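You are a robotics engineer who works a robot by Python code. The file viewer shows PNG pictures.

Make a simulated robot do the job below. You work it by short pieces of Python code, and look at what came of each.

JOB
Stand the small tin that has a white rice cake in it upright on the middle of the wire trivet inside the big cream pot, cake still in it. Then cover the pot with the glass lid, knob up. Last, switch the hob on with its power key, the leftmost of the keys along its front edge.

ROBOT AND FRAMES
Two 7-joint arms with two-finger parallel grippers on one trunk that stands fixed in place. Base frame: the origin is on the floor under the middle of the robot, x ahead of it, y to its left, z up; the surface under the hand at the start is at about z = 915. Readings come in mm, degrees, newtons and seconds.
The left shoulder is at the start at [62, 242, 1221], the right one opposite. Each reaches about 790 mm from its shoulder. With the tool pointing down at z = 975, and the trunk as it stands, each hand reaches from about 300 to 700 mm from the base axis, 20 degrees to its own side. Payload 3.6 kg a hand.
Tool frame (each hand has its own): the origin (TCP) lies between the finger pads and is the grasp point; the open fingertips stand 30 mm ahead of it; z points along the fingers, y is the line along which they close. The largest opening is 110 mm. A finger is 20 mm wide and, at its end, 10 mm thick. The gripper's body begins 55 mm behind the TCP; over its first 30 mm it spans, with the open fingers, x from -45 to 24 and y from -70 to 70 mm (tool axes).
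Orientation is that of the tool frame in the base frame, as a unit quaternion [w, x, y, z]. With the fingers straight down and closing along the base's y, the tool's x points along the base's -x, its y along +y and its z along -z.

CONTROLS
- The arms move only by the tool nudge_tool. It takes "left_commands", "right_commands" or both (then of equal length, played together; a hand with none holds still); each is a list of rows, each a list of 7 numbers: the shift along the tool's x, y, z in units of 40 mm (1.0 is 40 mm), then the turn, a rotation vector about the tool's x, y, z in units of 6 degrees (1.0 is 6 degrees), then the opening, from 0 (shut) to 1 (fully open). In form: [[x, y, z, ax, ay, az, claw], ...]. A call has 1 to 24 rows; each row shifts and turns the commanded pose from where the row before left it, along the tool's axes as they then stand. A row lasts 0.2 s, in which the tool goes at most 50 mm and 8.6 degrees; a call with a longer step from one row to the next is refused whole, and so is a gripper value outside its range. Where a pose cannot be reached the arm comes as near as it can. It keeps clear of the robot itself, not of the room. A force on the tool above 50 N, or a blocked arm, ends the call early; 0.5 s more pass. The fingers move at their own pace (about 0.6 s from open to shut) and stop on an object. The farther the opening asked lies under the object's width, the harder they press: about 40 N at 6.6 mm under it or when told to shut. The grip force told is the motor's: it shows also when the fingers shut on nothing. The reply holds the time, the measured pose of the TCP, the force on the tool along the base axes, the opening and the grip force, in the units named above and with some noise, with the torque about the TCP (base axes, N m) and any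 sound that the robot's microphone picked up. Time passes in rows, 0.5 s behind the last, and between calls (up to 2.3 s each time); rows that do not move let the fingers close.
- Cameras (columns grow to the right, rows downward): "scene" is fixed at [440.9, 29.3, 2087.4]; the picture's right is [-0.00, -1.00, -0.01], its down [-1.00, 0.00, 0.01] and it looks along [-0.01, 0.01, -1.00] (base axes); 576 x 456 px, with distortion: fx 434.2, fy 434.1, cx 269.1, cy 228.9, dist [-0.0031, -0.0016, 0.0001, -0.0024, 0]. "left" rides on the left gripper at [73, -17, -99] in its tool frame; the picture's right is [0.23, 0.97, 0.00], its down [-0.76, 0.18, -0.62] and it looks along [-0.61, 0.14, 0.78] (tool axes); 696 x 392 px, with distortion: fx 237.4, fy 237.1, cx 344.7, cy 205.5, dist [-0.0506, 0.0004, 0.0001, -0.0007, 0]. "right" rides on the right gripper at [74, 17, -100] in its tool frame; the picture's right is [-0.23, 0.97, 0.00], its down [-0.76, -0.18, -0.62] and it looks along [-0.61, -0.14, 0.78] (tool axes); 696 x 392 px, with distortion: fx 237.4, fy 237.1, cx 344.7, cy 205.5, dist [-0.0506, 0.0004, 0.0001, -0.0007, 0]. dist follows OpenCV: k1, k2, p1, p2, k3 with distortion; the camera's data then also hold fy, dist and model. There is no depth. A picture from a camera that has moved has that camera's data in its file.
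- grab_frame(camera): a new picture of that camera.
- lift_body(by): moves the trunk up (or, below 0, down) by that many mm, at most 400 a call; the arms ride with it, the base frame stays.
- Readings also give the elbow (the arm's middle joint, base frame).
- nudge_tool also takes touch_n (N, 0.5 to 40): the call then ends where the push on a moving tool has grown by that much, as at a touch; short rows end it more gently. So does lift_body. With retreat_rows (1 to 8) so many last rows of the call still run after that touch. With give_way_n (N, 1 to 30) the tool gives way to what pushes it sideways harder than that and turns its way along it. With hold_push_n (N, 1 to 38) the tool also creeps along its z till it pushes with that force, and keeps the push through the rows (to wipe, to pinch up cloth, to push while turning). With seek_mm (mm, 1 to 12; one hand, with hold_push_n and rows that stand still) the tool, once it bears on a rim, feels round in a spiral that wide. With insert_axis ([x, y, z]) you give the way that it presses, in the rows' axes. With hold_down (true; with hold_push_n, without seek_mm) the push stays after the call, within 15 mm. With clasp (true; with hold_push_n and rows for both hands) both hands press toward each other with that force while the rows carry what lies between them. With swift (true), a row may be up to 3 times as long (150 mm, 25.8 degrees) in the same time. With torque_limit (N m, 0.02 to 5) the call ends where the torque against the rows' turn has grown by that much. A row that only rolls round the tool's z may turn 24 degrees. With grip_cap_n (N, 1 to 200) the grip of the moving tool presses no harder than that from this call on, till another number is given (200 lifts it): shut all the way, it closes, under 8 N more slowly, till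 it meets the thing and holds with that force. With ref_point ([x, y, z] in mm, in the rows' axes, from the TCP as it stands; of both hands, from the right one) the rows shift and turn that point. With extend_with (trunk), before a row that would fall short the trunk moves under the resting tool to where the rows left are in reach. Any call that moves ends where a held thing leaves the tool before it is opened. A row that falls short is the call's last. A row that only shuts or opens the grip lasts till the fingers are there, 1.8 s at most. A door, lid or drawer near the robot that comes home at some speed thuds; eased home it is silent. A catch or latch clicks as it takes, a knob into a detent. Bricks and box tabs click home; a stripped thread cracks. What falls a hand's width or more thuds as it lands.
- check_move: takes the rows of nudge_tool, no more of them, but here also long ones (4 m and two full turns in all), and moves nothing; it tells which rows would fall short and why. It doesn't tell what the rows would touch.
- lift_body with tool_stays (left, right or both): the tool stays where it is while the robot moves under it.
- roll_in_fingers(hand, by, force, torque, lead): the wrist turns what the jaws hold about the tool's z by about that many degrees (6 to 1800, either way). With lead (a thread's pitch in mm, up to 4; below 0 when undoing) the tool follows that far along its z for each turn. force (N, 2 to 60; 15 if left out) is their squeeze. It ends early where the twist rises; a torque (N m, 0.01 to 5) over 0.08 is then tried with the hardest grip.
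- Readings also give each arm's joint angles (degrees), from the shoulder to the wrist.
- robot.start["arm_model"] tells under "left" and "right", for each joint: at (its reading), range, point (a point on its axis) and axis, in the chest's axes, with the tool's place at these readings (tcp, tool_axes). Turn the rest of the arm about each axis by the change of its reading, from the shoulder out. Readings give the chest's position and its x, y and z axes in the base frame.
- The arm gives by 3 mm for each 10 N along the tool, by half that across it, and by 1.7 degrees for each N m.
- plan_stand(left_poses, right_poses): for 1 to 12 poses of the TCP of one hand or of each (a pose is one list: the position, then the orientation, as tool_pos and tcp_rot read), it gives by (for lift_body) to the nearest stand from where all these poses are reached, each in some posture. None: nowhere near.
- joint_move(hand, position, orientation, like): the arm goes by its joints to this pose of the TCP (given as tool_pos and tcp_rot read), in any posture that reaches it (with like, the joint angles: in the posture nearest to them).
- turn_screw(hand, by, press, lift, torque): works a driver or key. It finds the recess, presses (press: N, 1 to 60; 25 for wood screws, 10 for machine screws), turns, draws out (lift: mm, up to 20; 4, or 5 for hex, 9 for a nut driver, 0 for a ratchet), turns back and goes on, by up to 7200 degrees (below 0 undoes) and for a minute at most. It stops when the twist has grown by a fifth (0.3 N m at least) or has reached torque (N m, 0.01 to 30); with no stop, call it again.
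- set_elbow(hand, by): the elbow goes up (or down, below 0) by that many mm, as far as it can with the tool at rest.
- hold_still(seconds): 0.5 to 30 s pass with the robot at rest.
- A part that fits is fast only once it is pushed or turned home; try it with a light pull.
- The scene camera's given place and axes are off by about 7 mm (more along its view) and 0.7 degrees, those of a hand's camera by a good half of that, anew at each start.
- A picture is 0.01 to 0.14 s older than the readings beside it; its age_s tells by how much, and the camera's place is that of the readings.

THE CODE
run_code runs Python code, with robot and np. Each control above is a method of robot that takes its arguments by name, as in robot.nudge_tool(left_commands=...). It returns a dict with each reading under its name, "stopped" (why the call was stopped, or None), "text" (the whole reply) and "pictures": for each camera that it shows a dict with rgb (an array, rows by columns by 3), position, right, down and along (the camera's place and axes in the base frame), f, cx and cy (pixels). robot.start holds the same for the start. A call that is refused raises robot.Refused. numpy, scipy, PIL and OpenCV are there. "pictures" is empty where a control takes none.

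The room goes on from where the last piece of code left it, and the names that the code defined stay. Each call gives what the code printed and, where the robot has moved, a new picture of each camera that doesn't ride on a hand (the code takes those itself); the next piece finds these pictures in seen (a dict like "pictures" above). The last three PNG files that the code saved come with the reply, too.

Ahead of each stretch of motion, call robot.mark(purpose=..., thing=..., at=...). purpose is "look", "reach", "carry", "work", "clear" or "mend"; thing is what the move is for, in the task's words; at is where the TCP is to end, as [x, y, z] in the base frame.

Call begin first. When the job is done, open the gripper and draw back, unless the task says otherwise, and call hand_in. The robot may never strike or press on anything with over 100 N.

Request:
begin()

```text
The code runs in /workdir/runs/start0.
time_s: 0.0
left_tool_pos: [473.1, 333.9, 1221.9]
left_tcp_rot: [0.001, 0.0, 1.0, 0.0]
left_ft_force: [-0.2, -0.3, -1.3]
left_moment: [-0.01, -0.02, 0.01]
left_grip_width: 110.0
left_grasp_force: 0.0
left_joint angles: [124.3, 54.9, -93.8, 91.2, 159.8, -138.7, 91.5]
left_elbow: [242.8, 480.4, 1314.0]
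right_tool_pos: [475.7, -84.0, 1287.1]
right_tcp_rot: [0.0, 0.001, 1.0, -0.001]
right_ft_force: [-0.4, 0.2, -0.7]
right_moment: [0.01, 0.02, -0.02]
right_grip_width: 109.9
right_grasp_force: 0.1
right_joint angles: [137.5, 16.9, -104.6, 75.0, -94.6, 122.7, -166.5]
right_elbow: [297.6, -306.7, 1415.8]
trunk travel left (down, up): [-337.0, 426.0]
chest position: [42.2, 0.4, 1222.9]
chest axes: [[0.9931, -0.0002, -0.1169], [0.0002, 1.0, -0.0001], [0.1169, 0.0001, 0.9931]]
at 0 s; pictures: scene
```

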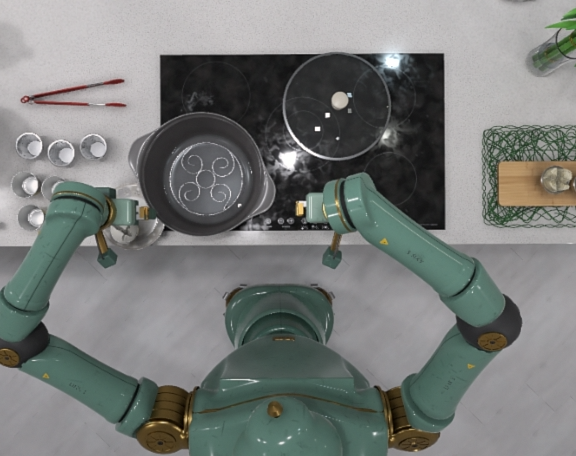

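```python
from PIL import Image
import cv2
print(robot.start.keys())
print(robot.start['arm_model'])
def save(img,name,scale=1,crop=None):
    im=Image.fromarray(np.asarray(img).astype(np.uint8))
    if crop: im=im.crop(crop)
    if scale!=1: im=im.resize((int(im.width*scale),int(im.height*scale)),Image.LANCZOS)
    im.save(name)
S=robot.grab_frame(camera='scene')['pictures']['scene']
L=robot.grab_frame(camera='left')['pictures']['left']
R=robot.grab_frame(camera='right')['pictures']['right']
print({k:v for k,v in S.items() if k!='rgb'})
print({k:v for k,v in L.items() if k!='rgb'})
save(S['rgb'],'s.png',2.5);save(L['rgb'],'l.png',2);save(R['rgb'],'r.png',2)
```

```text
dict_keys(['stopped', 'text', 'time_s', 'left_tool_pos', 'left_tcp_rot', 'left_ft_force', 'left_moment', 'left_grip_width', 'left_grasp_force', 'left_joint angles', 'left_elbow', 'right_tool_pos', 'right_tcp_rot', 'right_ft_force', 'right_moment', 'right_grip_width', 'right_grasp_force', 'right_joint angles', 'right_elbow', 'trunk travel left (down, up)', 'chest position', 'chest axes', 'pictures', 'arm_model'])
{'left': {'at': [124.31, 54.86, -93.83, 91.17, 159.77, -138.74, 91.54], 'range': [[-66.0, 170.0], [-23.0, 147.0], [-147.0, 147.0], [2.0, 144.0], [-164.0, 164.0], [-164.0, 164.0], [-172.0, 172.0]], 'point': [[19.3, 173.5, 0.2], [19.3, 241.6, 0.2], [63.8, 318.1, 30.6], [188.4, 479.9, 113.4], [267.3, 449.0, 159.8], [404.7, 333.2, 237.8], [411.1, 333.2, 183.2]], 'axis': [[0.0, -1.0, -0.0001], [-0.5641, -0.0001, 0.8257], [-0.4753, -0.8177, -0.3248], [0.5178, 0.0385, -0.8546], [-0.7015, 0.591, -0.3983], [-0.9182, 0.023, 0.3954], [-0.1171, -0.0001, 0.9931]], 'slides': [False, False, False, False, False, False, False], 'tcp': [426.9, 333.2, 49.1], 'tool_axes': [[-0.9931, -0.0004, -0.1171], [-0.0004, 1.0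, 0.0], [0.1171, 0.0001, -0.9931]]}, 'right': {'at': [137.47, 16.87, -104.59, 74.98, -94.64, 122.71, -166.47], 'range': [[-66.0, 170.0], [-23.0, 147.0], [-147.0, 147.0], [2.0, 144.0], [-164.0, 164.0], [-164.0, 164.0], [-172.0, 172.0]], 'point': [[19.3, -173.8, 0.2], [19.3, -241.9, 0.2], [79.8, -269.0, 66.2], [232.0, -305.4, 221.4], [296.2, -245.1, 261.1], [400.1, -84.7, 303.9], [406.5, -84.7, 249.3]], 'axis': [[0.0, -1.0, -0.0001], [0.7373, 0.0001, -0.6756], [0.6465, -0.2904, 0.7055], [-0.6641, 0.241, 0.7077], [0.5302, 0.8192, 0.2186], [-0.1432, 0.842, -0.52], [0.1164, 0.0004, -0.9932]], 'slides': [False, False, False, False, False, False, False], 'tcp': [422.2, -84.6, 115.2], 'tool_axes': [[-0.9932, -0.0003, -0.1164], [-0.0003, 1.0, 0.0004], [0.1164, 0.0004, -0.9932]]}}
{'position': array([ 440.9,   29.3, 2087.4]), 'right': array([-2.0e-04, -1.0e+00, -7.8e-03]), 'down': array([-1.0e+00,  2.0e-04,  6.2e-03]), 'along': array([-0.0062,  0.0078, -1.    ]), 'f': 434.2, 'cx': 269.1, 'cy': 228.9, 'fy': 434.1, 'dist': array([-0.0031, -0.0016,  0.0001, -0.0024,  0.    ]), 'model': 'radial', 'age_s': 0.094}
{'position': array([ 400.6,  316. , 1322.9]), 'right': array([-2.282e-01,  9.736e-01, -8.000e-04]), 'down': array([0.7612, 0.1788, 0.6234]), 'along': array([ 0.6071,  0.1417, -0.7819]), 'f': 237.4, 'cx': 344.7, 'cy': 205.5, 'fy': 237.1, 'dist': array([-0.0506,  0.0004,  0.0001, -0.0007,  0.    ]), 'model': 'radial', 'age_s': 0.044}
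at 0 s; pictures: s.png, l.png, r.png
```

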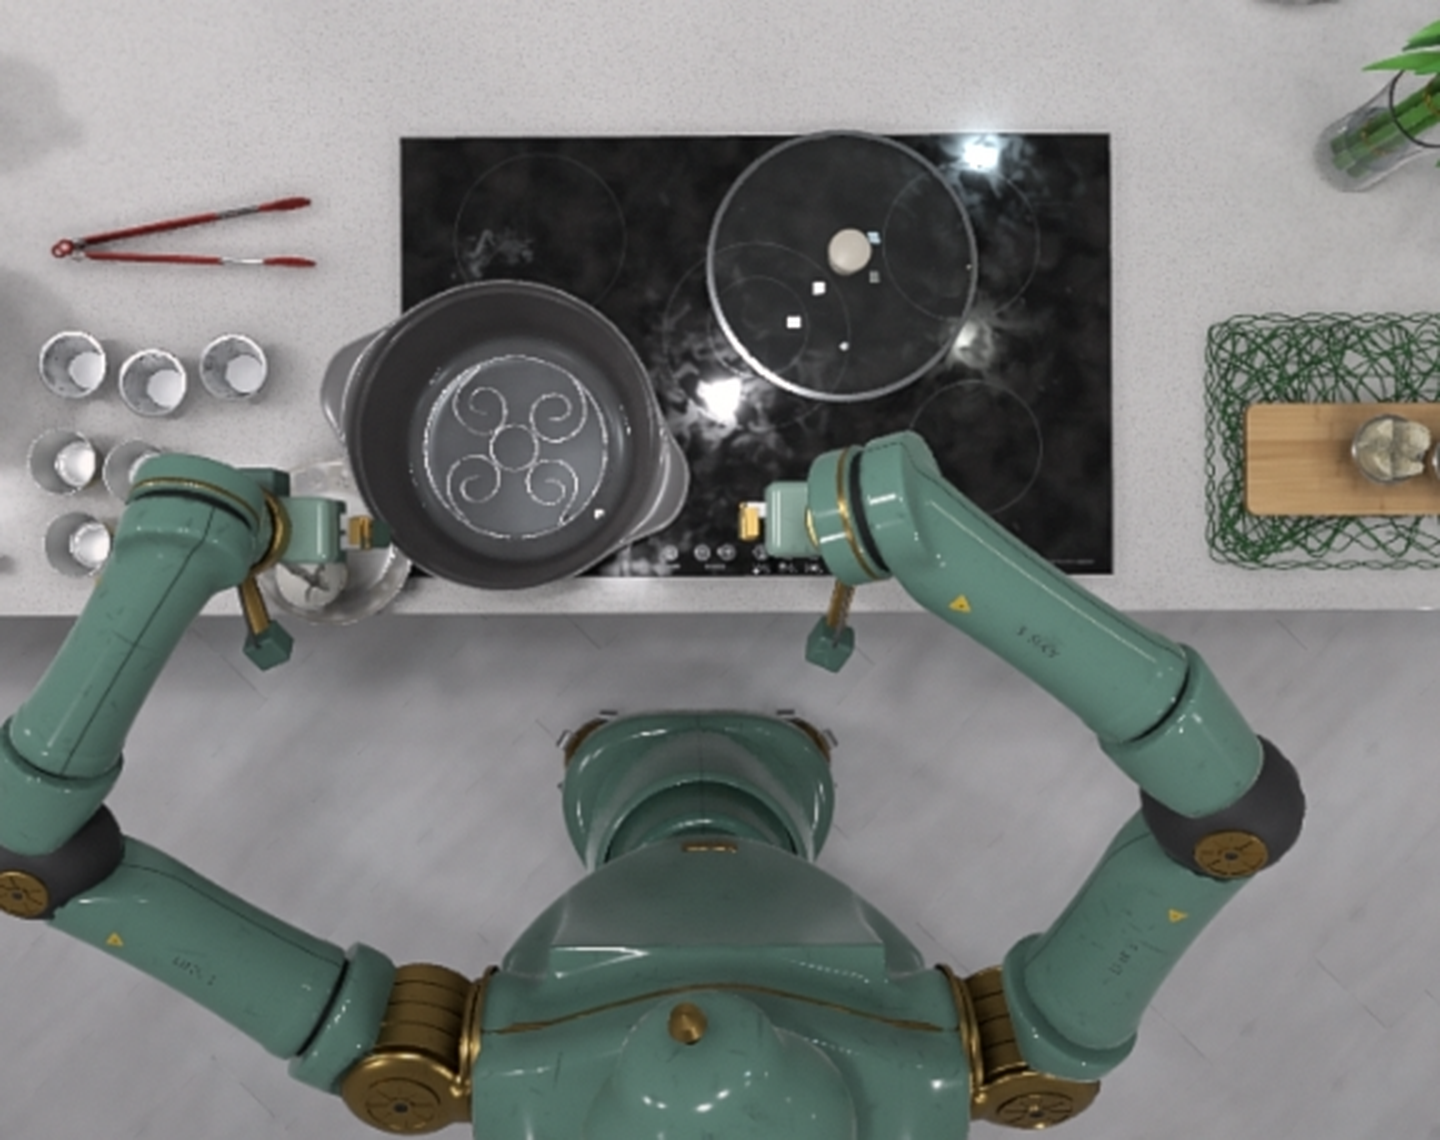

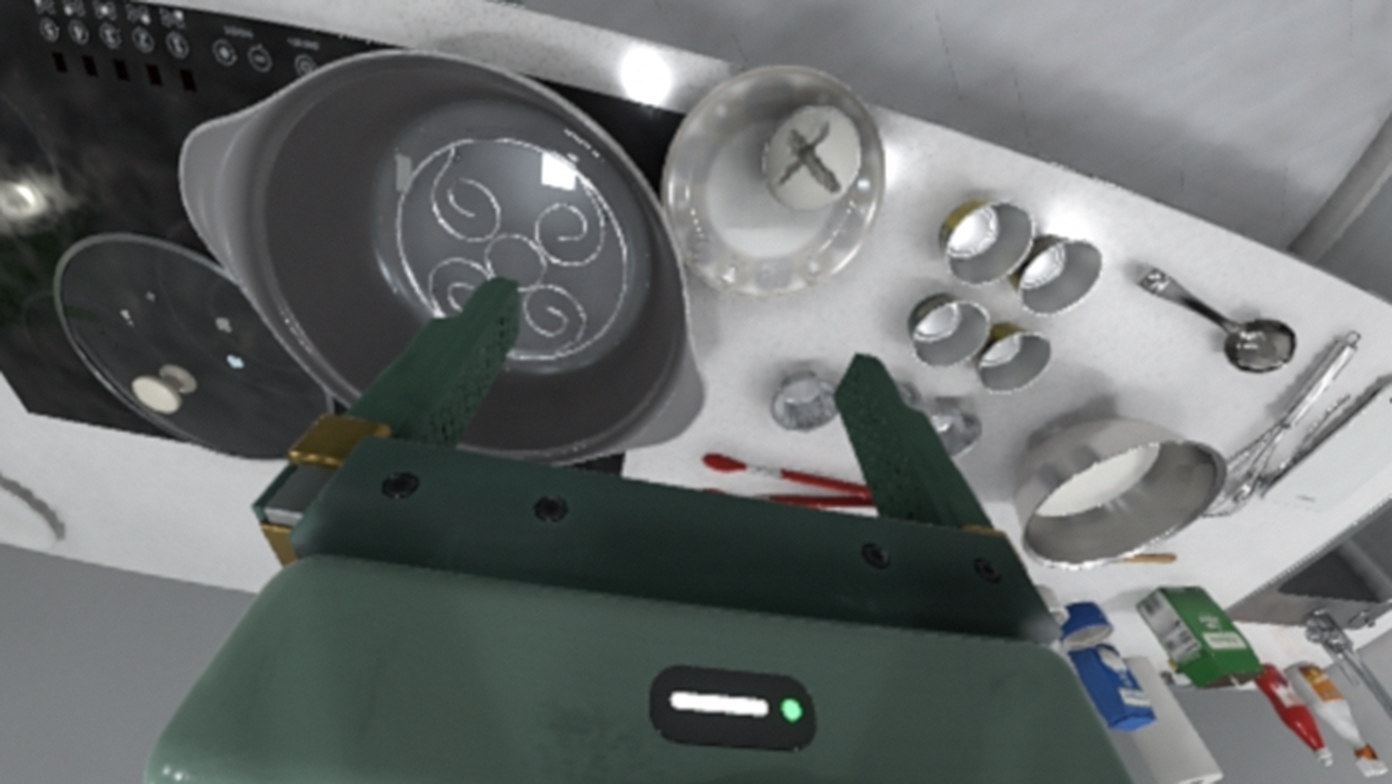

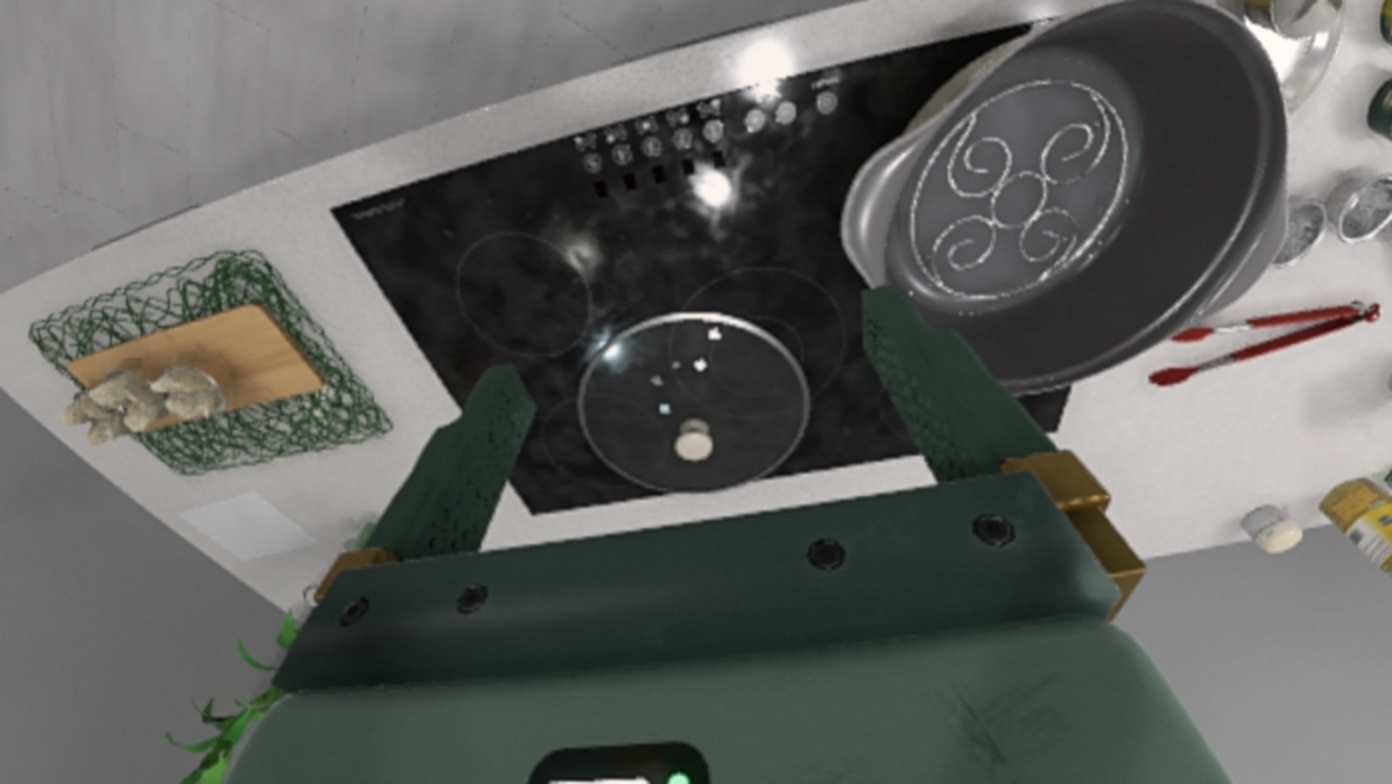

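```python
def avg(cam,n=8):
    ps=[robot.grab_frame(camera=cam)['pictures'][cam] for _ in range(n)]
    P=dict(ps[-1]); P['rgb']=np.mean([p['rgb'].astype(float) for p in ps],0)
    for k in ['position','right','down','along']: P[k]=np.mean([p[k] for p in ps],0)
    return P
S0=avg('scene');L0=avg('left');R0=avg('right')
save(L0['rgb'],'l.png',6,(310,10,560,220))
save(S0['rgb'],'s.png',7,(0,110,200,270))
save(R0['rgb'],'r.png',7,(520,0,696,150))
```

```text
at 0 s; pictures: l.png, s.png, r.png
```

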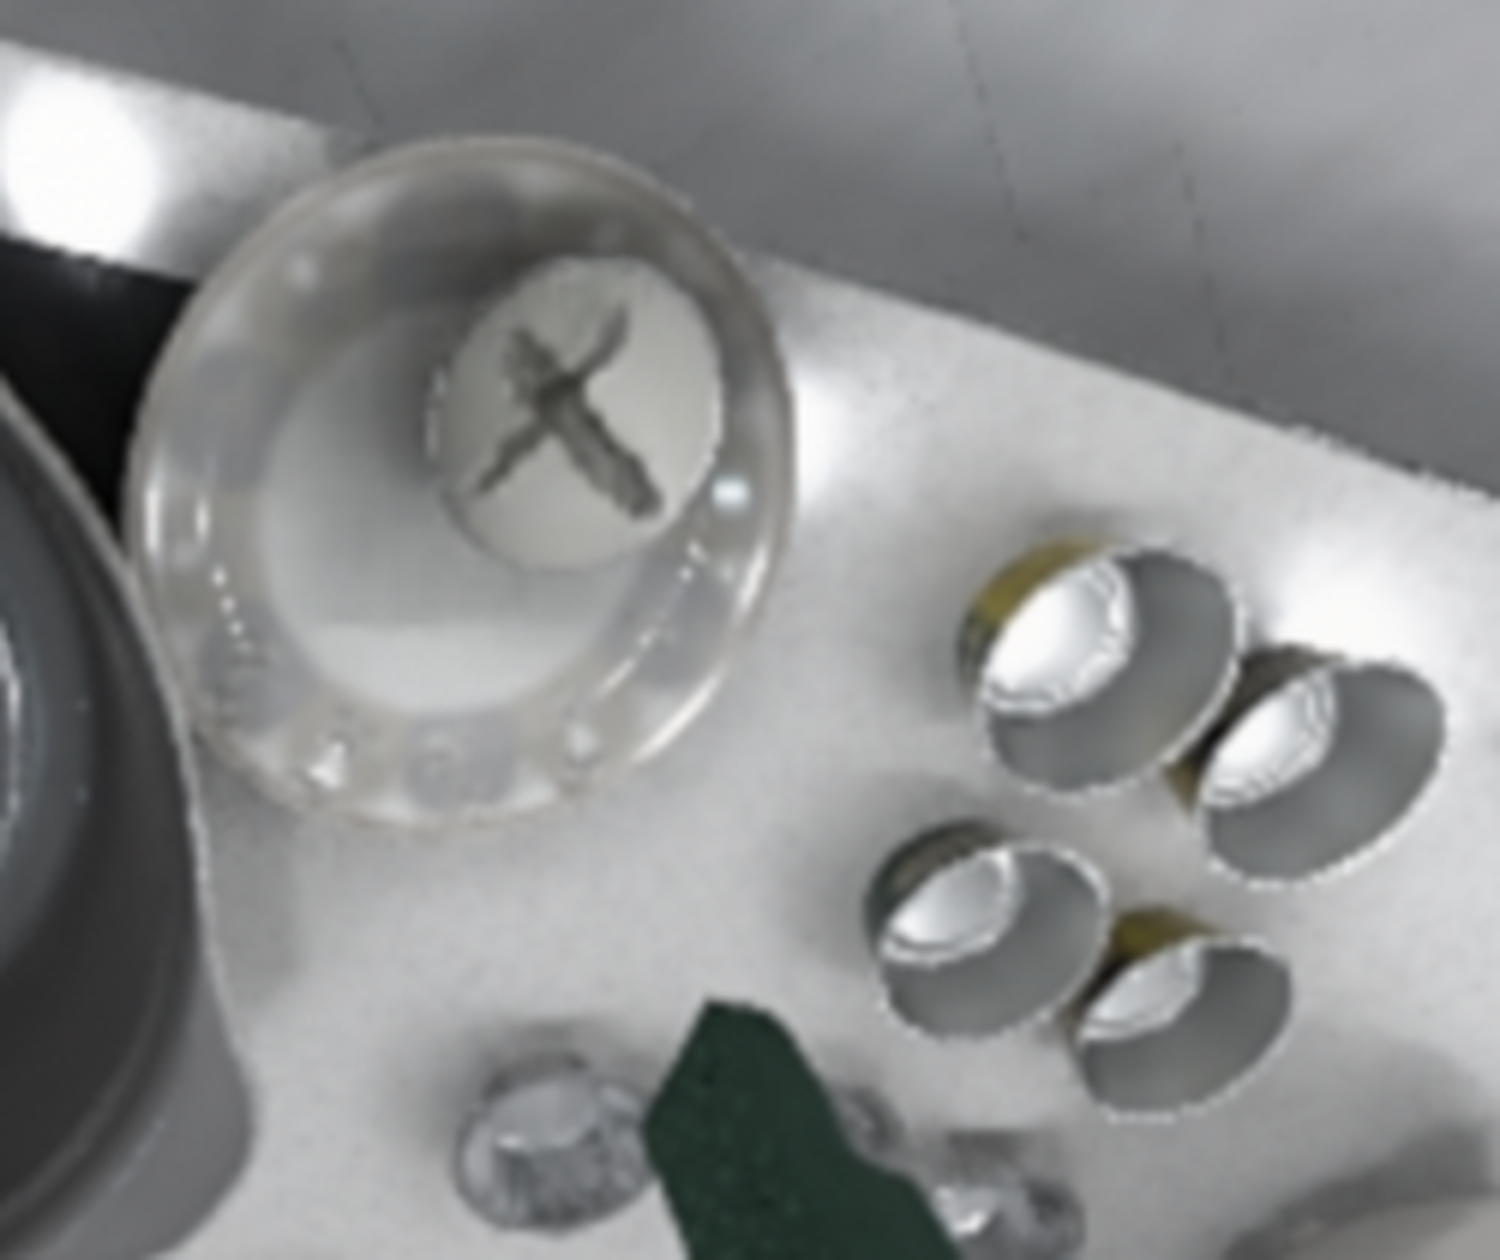

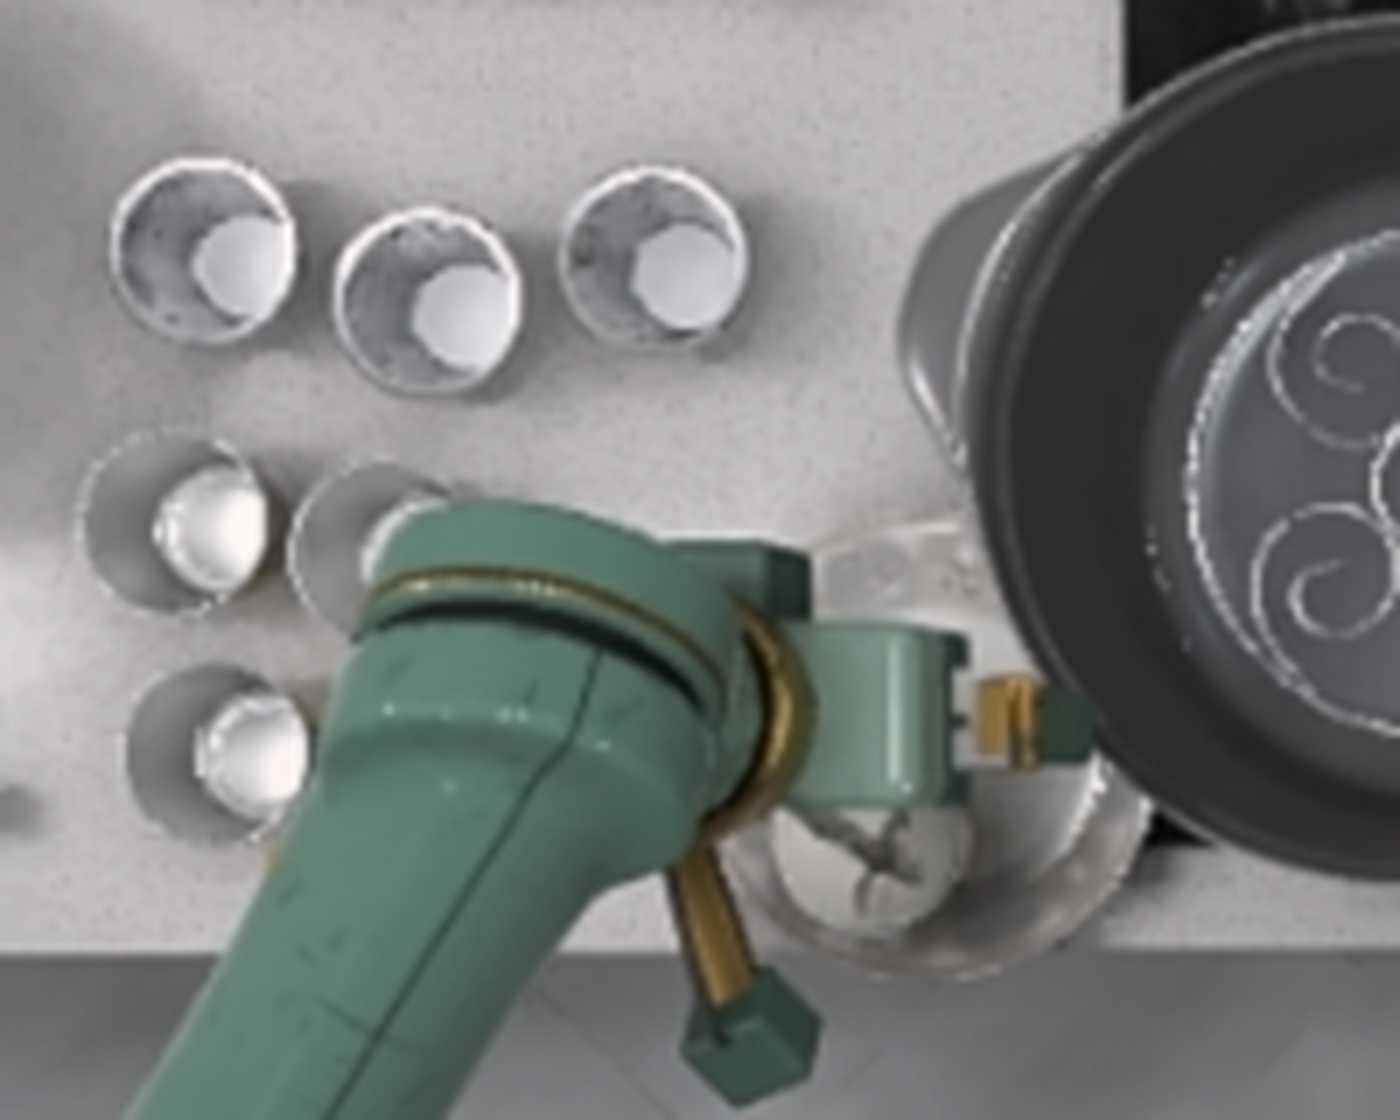

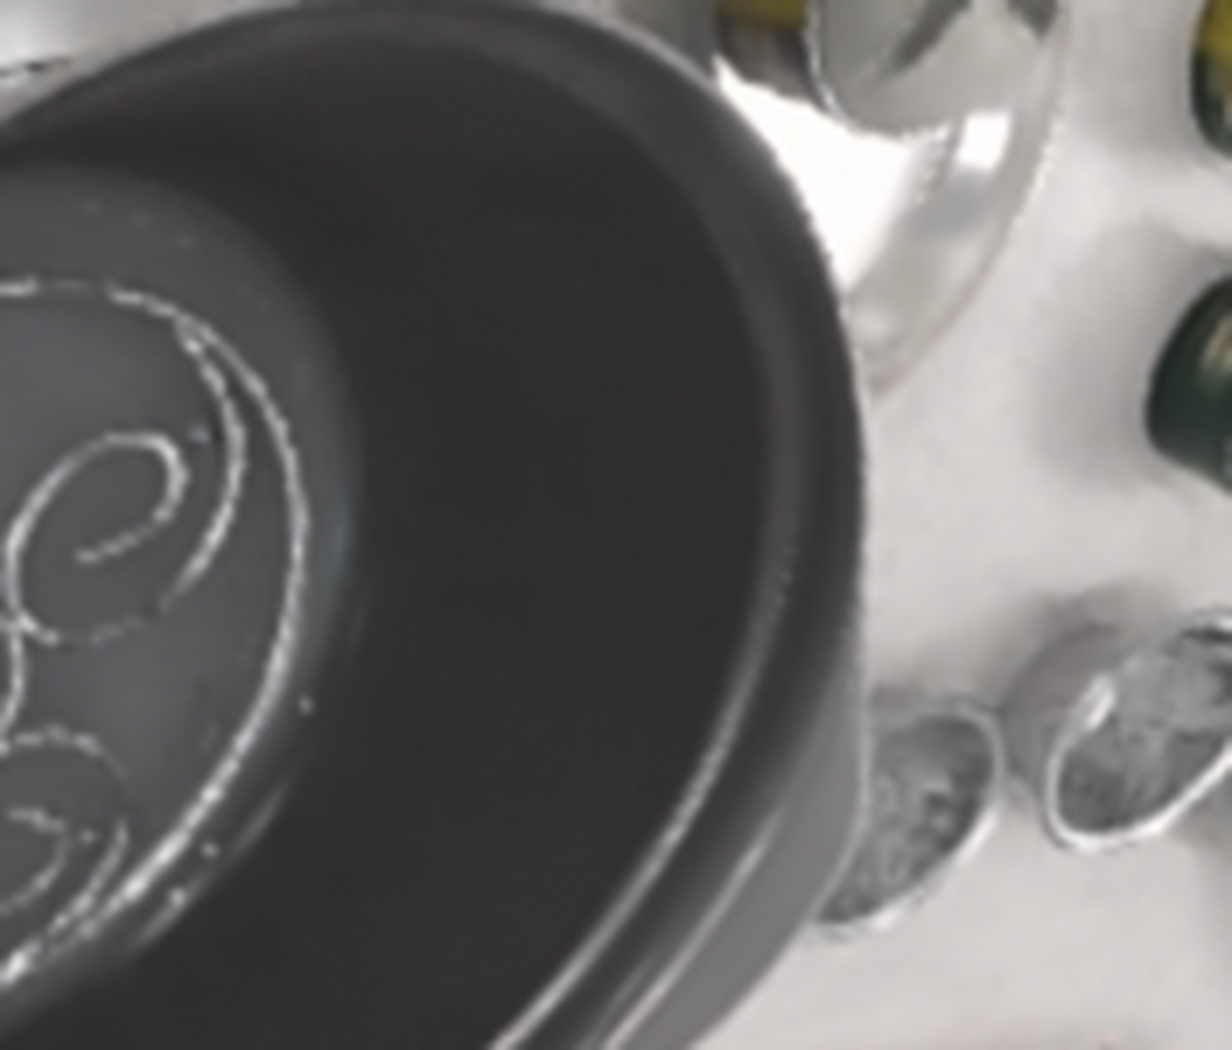

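```python
from scipy.spatial.transform import Rotation as Rot
from scipy.optimize import least_squares
def KD(P): return np.array([[P['f'],0,P['cx']],[0,P.get('fy',P['f']),P['cy']],[0,0,1.]]),np.array(P['dist'],float)
def axes(P):
    M=np.stack([P['right'],P['down'],P['along']],1).astype(float)
    U,_,Vt=np.linalg.svd(M); return U@Vt
def ray(P,uv):
    K,D=KD(P)
    p=cv2.undistortPointsIter(np.array(uv,float).reshape(-1,1,2),K,D,None,None,(cv2.TERM_CRITERIA_COUNT|cv2.TERM_CRITERIA_EPS,100,1e-9)).reshape(-1,2)
    d=np.c_[p,np.ones(len(p))]@axes(P).T
    d/=np.linalg.norm(d,axis=1)[:,None]
    return d if np.ndim(uv)>1 else d[0]
def onz(P,uv,z):
    d=ray(P,uv); o=np.array(P['position'])
    return o+d*((z-o[2])/d[...,2])[...,None]
def proj(P,X):
    K,D=KD(P); Xc=(np.atleast_2d(X)-P['position'])@axes(P)
    uv=cv2.projectPoints(Xc.reshape(-1,1,3),np.zeros(3),np.zeros(3),K,D)[0].reshape(-1,2)
    return uv if np.ndim(X)>1 else uv[0]
def tri(obs):
    A=np.zeros((3,3));b=np.zeros(3)
    for P,uv in obs:
        d=ray(P,uv);M=np.eye(3)-np.outer(d,d);A+=M;b+=M@P['position']
    X=np.linalg.solve(A,b)
    return X.round(1),[np.round(proj(P,X)-uv,1) for P,uv in obs]
print('cake',tri([(L0,(310+560/6-.5,10+400/6-.5)),(S0,(878/7-.5,110+858/7-.5))]))
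save(R0['rgb'],'r.png',7,(270,20,470,130))
save(L0['rgb'],'l.png',7,(0,0,200,110))
save(S0['rgb'],'s.png',10,(230,190,350,250))
```

```text
cake (array([ 428.4,  379.7, 1063.1]), [array([-1.4, -2. ]), array([-0.9, -0.5])])
at 0 s; pictures: r.png, l.png, s.png
```

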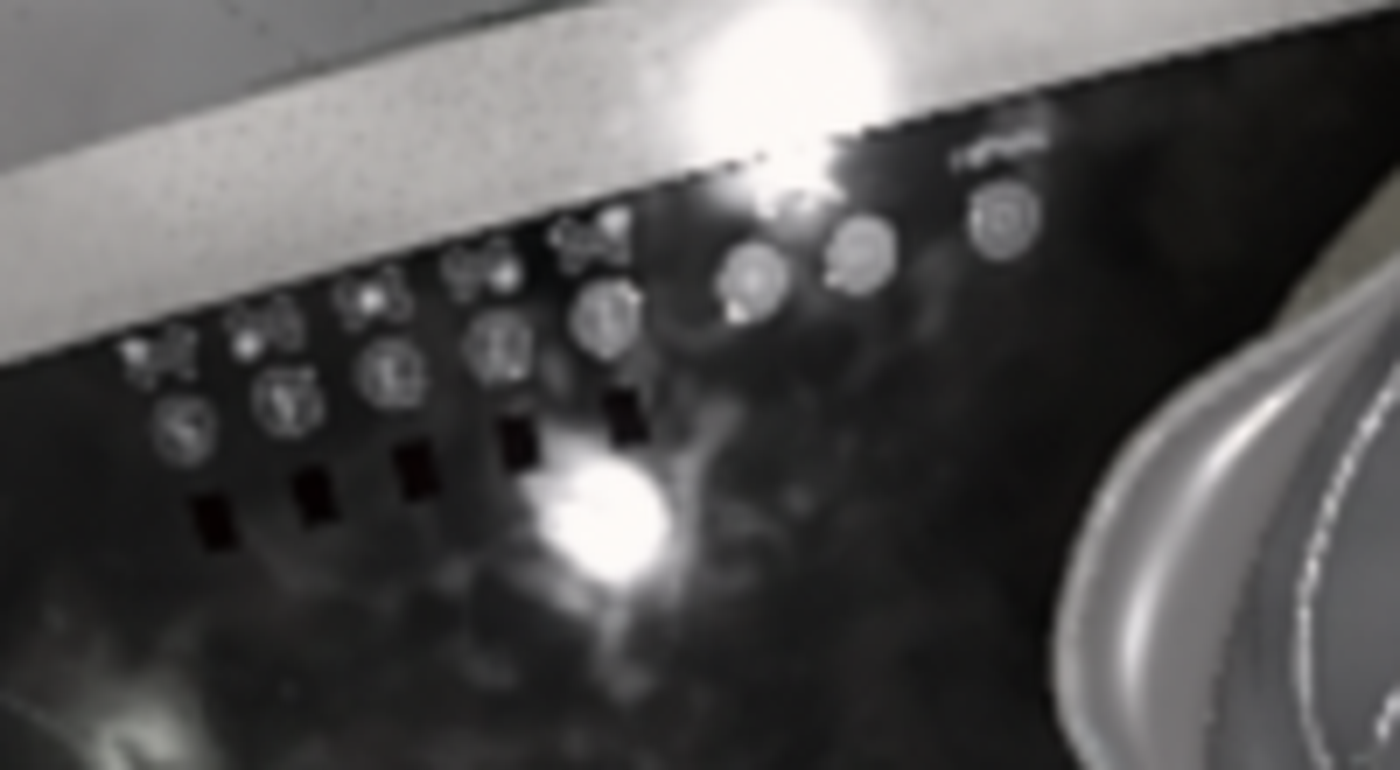

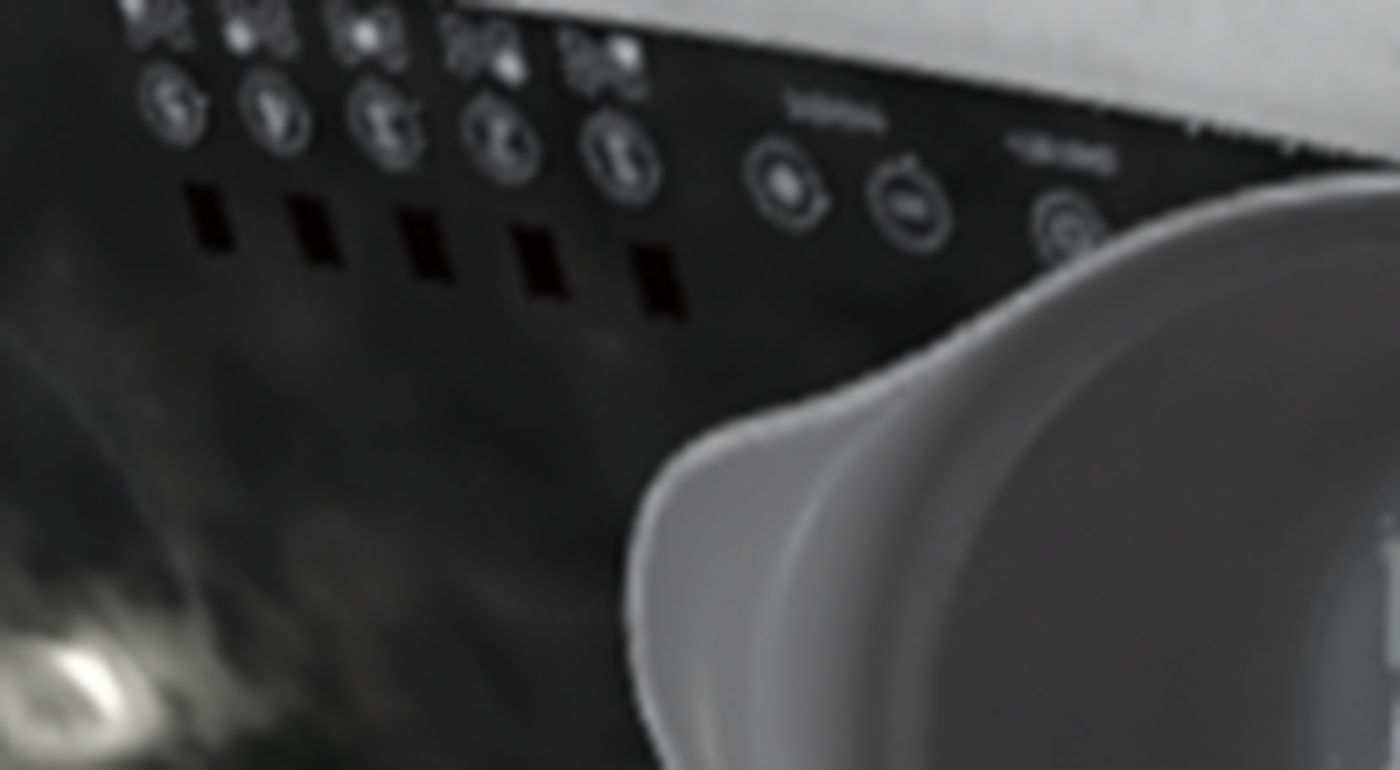

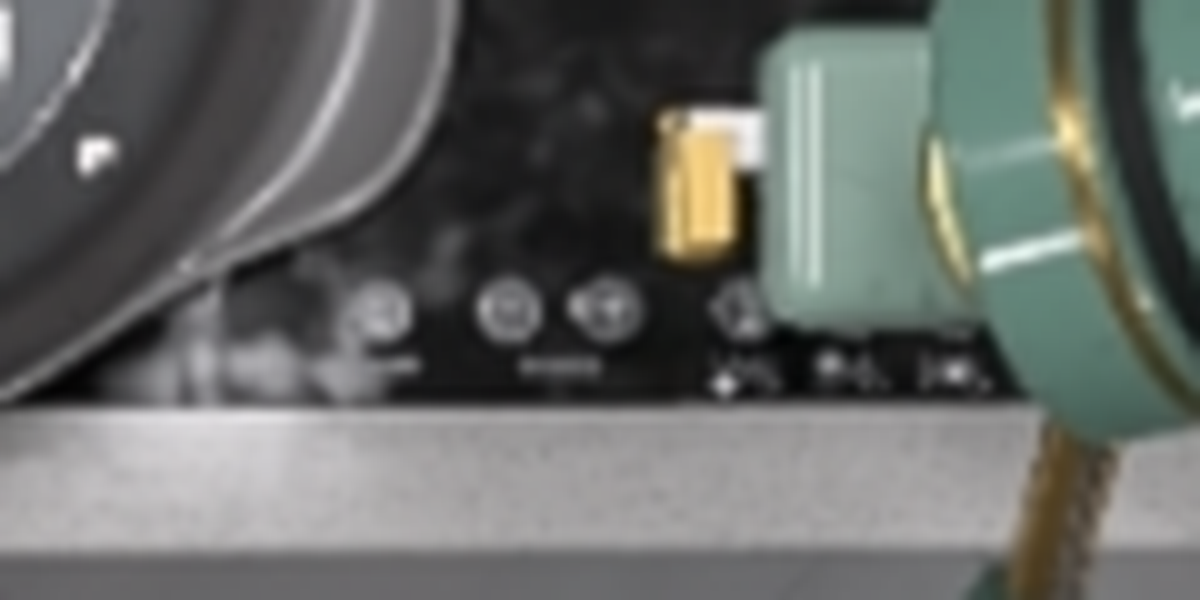

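```python
def z2(x,y,s,ox,oy): return (ox+x/s-.5, oy+y/s-.5)
print('key',tri([(R0,z2(1003,219,7,270,20)),(L0,z2(1069,232,7,0,0)),(S0,z2(379,310,10,230,190))]))
print('minus',tri([(R0,z2(861,255,7,270,20)),(L0,z2(908,207,7,0,0)),(S0,z2(509,309,10,230,190))]))
print('plus',tri([(R0,z2(755,281,7,270,20)),(L0,z2(785,185,7,0,0)),(S0,z2(609,308,10,230,190))]))
print('5',tri([(R0,z2(184,430,7,270,20)),(L0,z2(172,104,7,0,0))]))
save(R0['rgb'],'r.png',6,(410,0,660,210))
save(L0['rgb'],'l.png',5,(80,10,380,250))
save(S0['rgb'],'s.png',9,(120,105,285,245))
```

```text
key (array([463.6,  40.5, 908.8]), [array([ 1.8, -1.4]), array([-0.9, -4.4]), array([ 1. , -2.6])])
minus (array([464.2,   5.2, 908.4]), [array([ 1.8, -1.4]), array([-1.2, -4.8]), array([ 1. , -2.8])])
plus (array([464.3, -21.8, 908.3]), [array([ 1.7, -1.3]), array([-1.4, -4.7]), array([ 0.9, -2.7])])
5 (array([ 469.5, -179. ,  899.6]), [array([0.5, 1.4]), array([-0.3, -1.7])])
at 0 s; pictures: r.png, l.png, s.png
```

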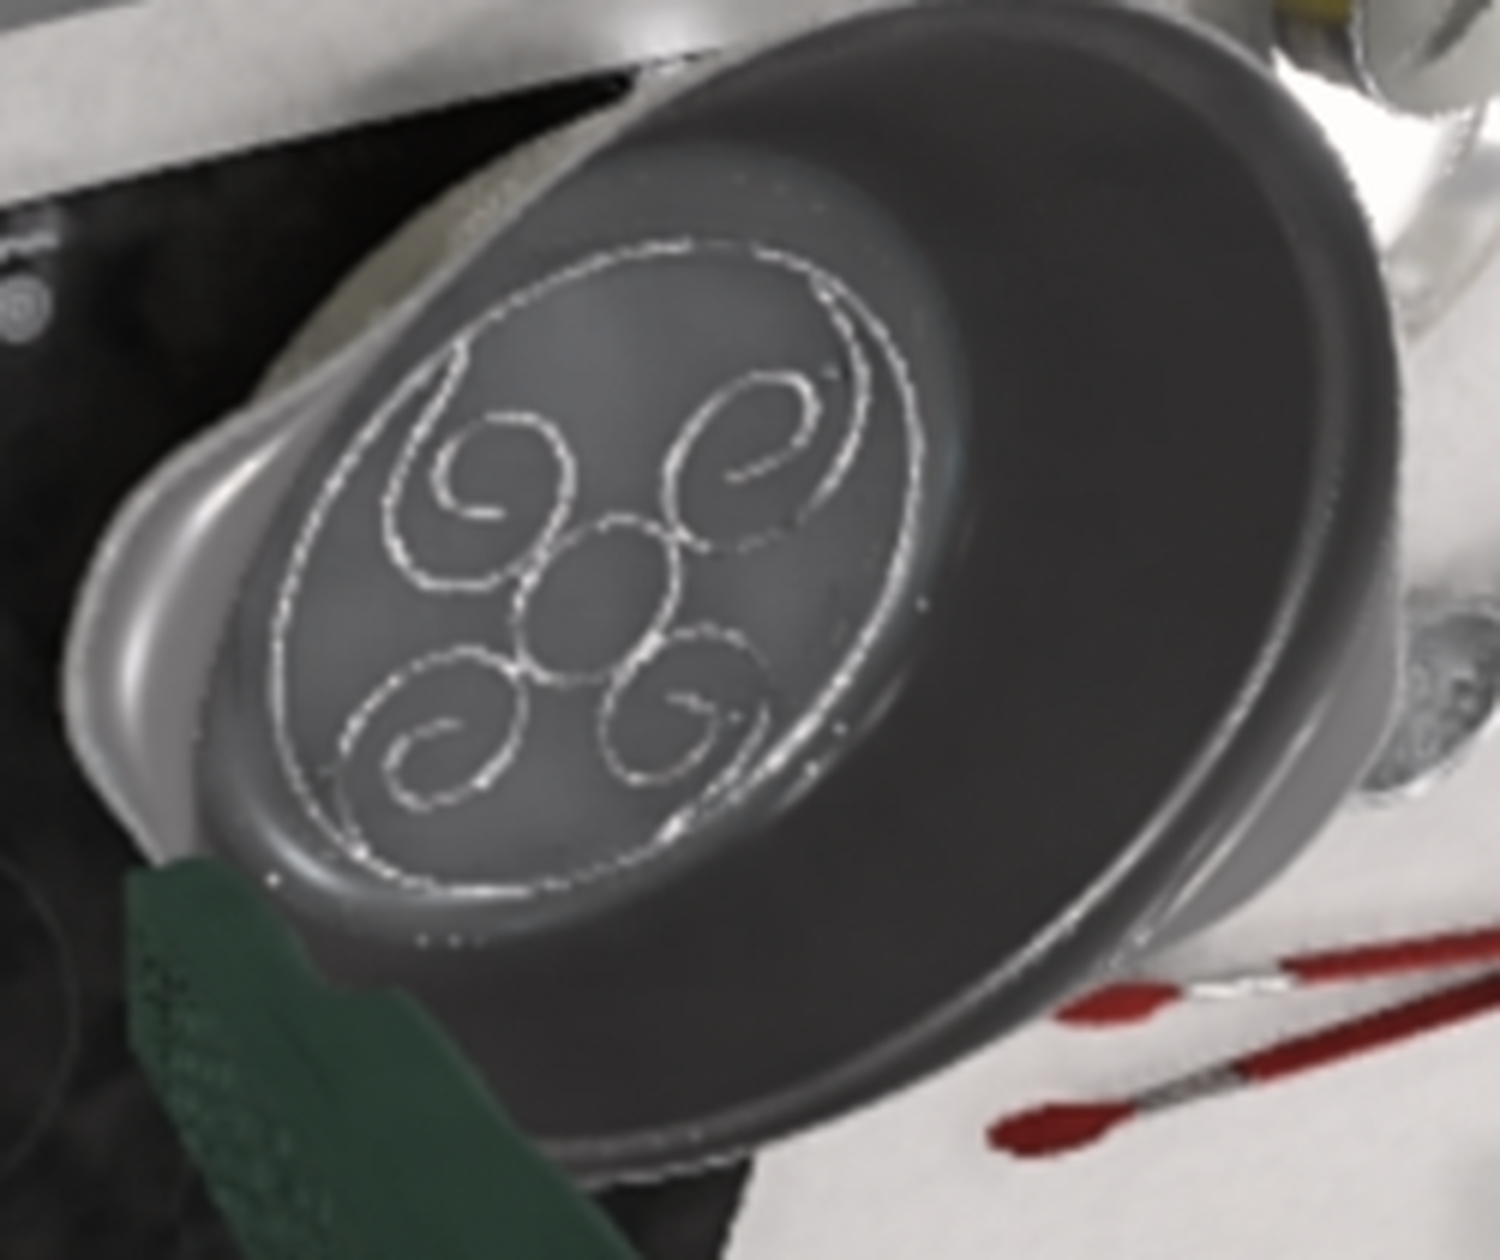

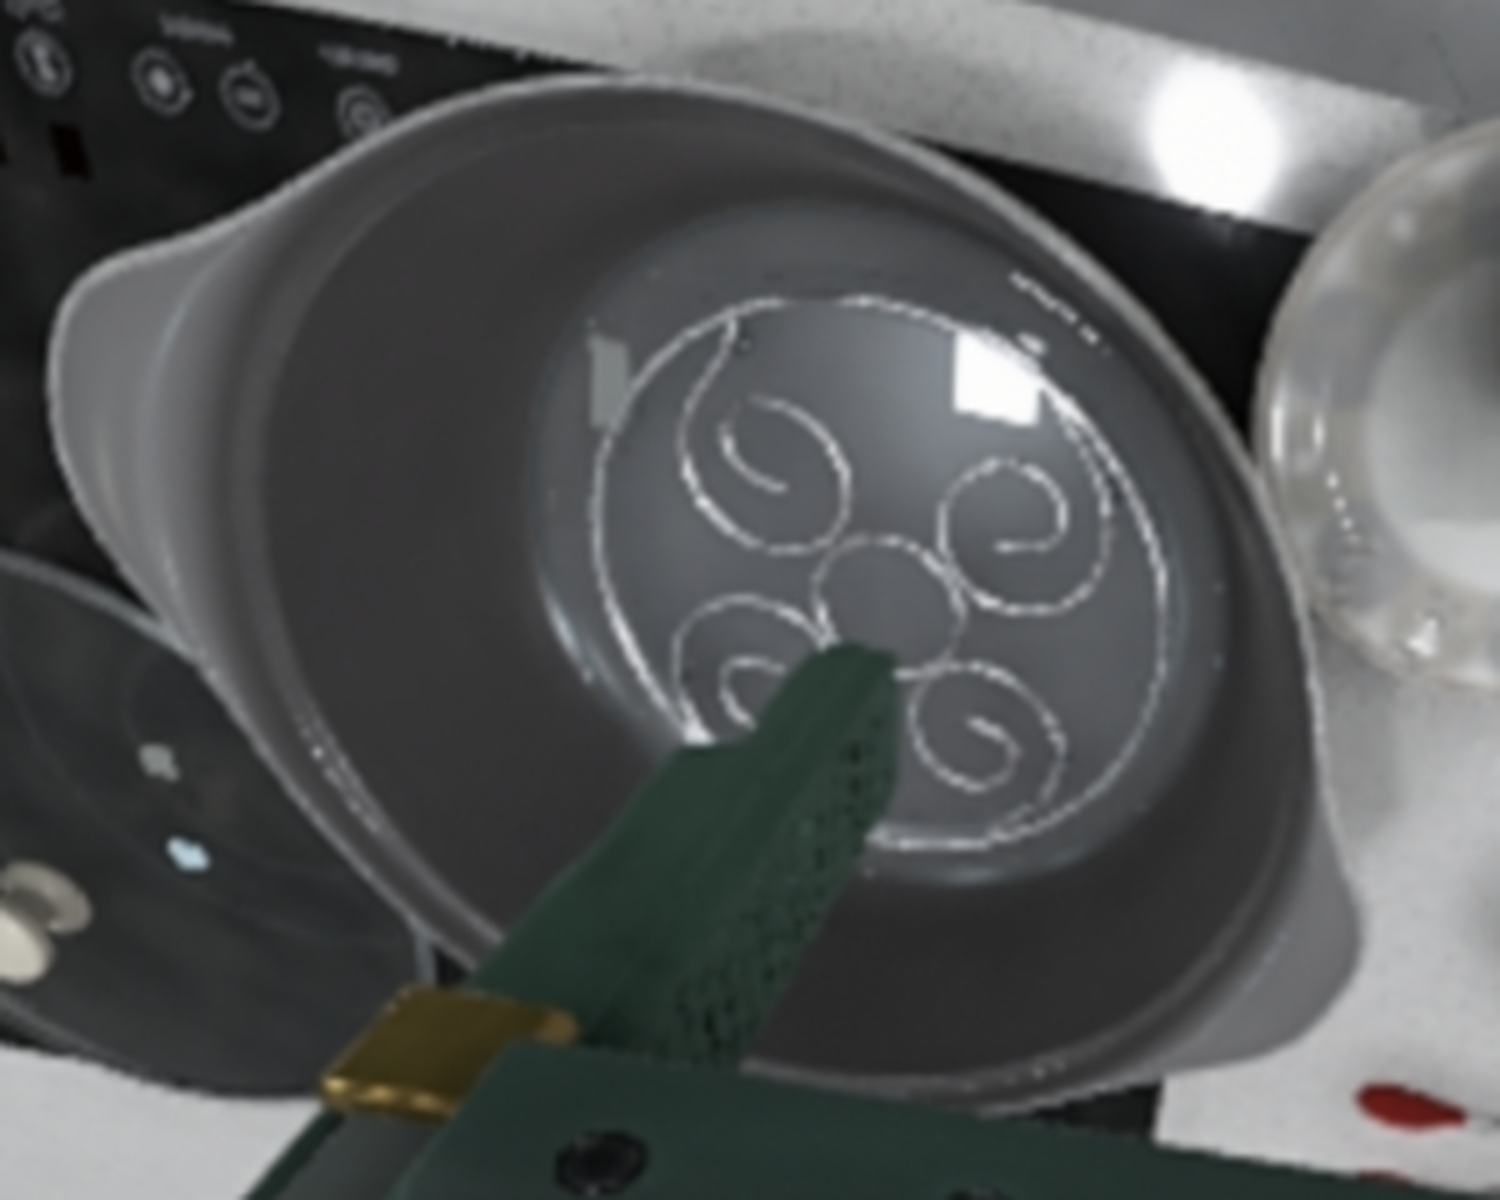

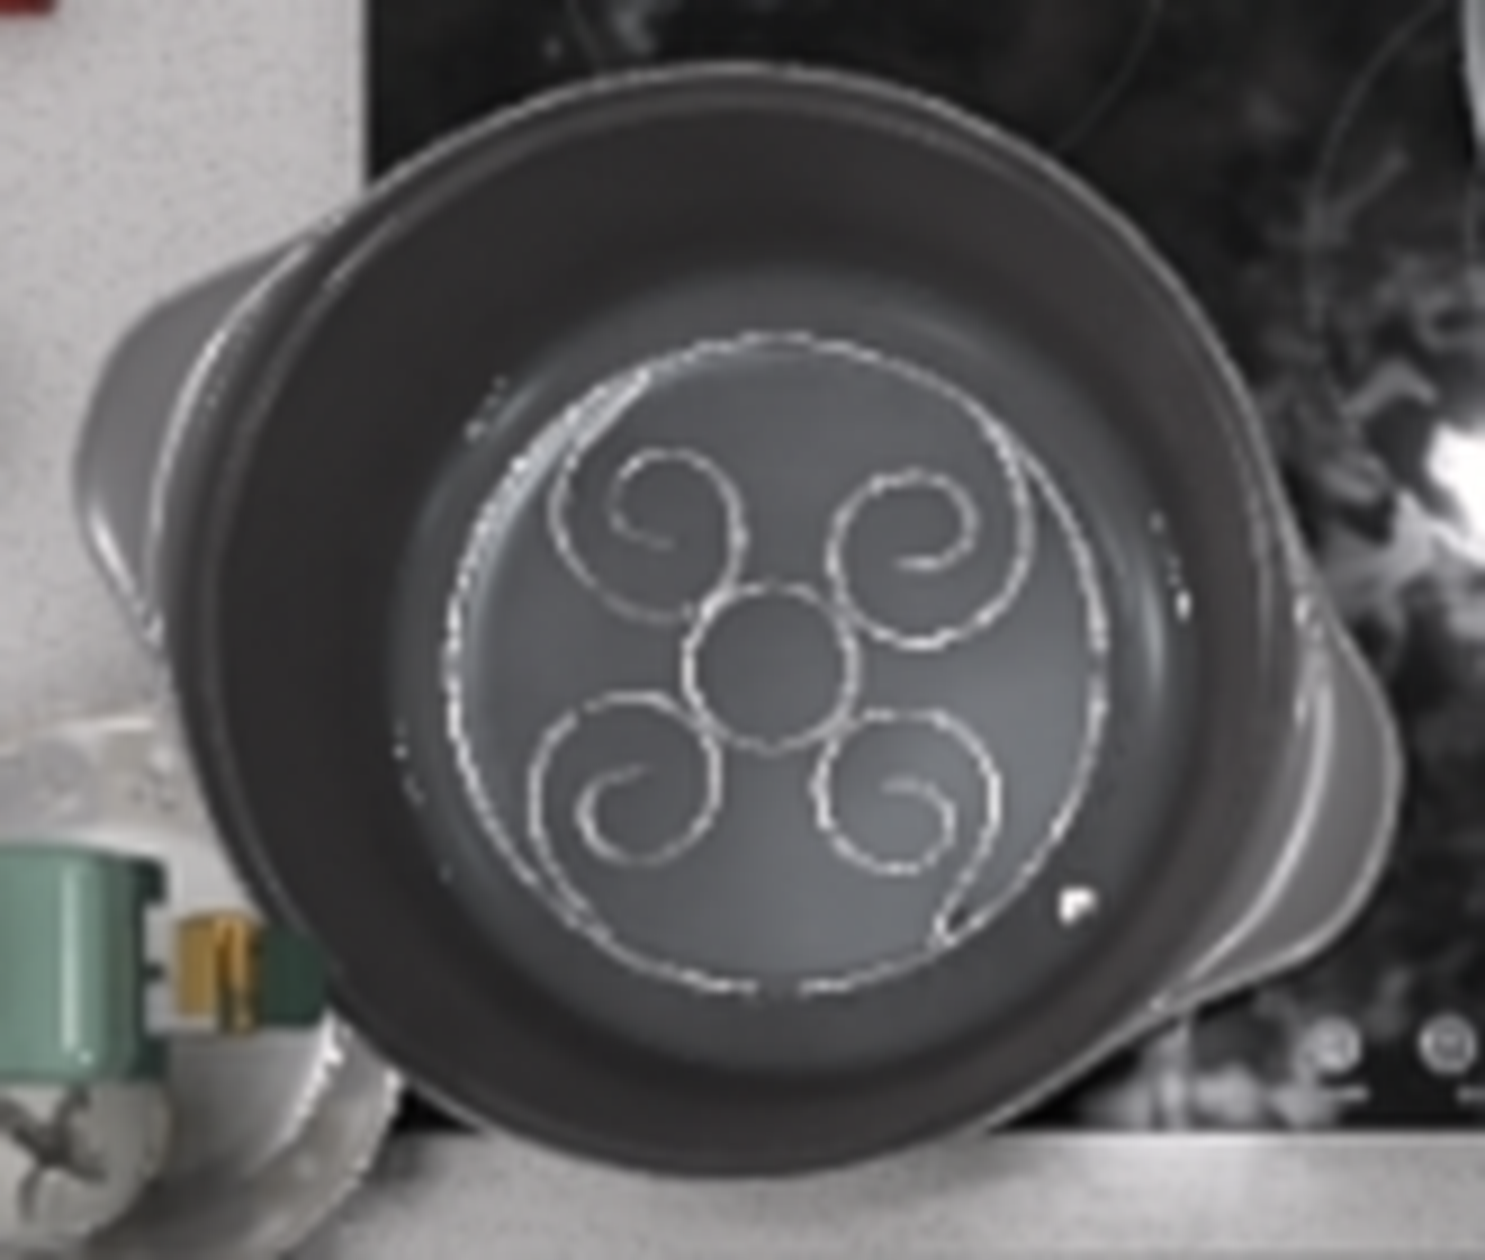

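```python
save(R0['rgb'],'r.png',5,(150,80,430,280))
save(L0['rgb'],'l.png',7,(0,100,200,250))
save(S0['rgb'],'s.png',7,(265,40,460,240))
```

```text
at 0 s; pictures: r.png, l.png, s.png
```

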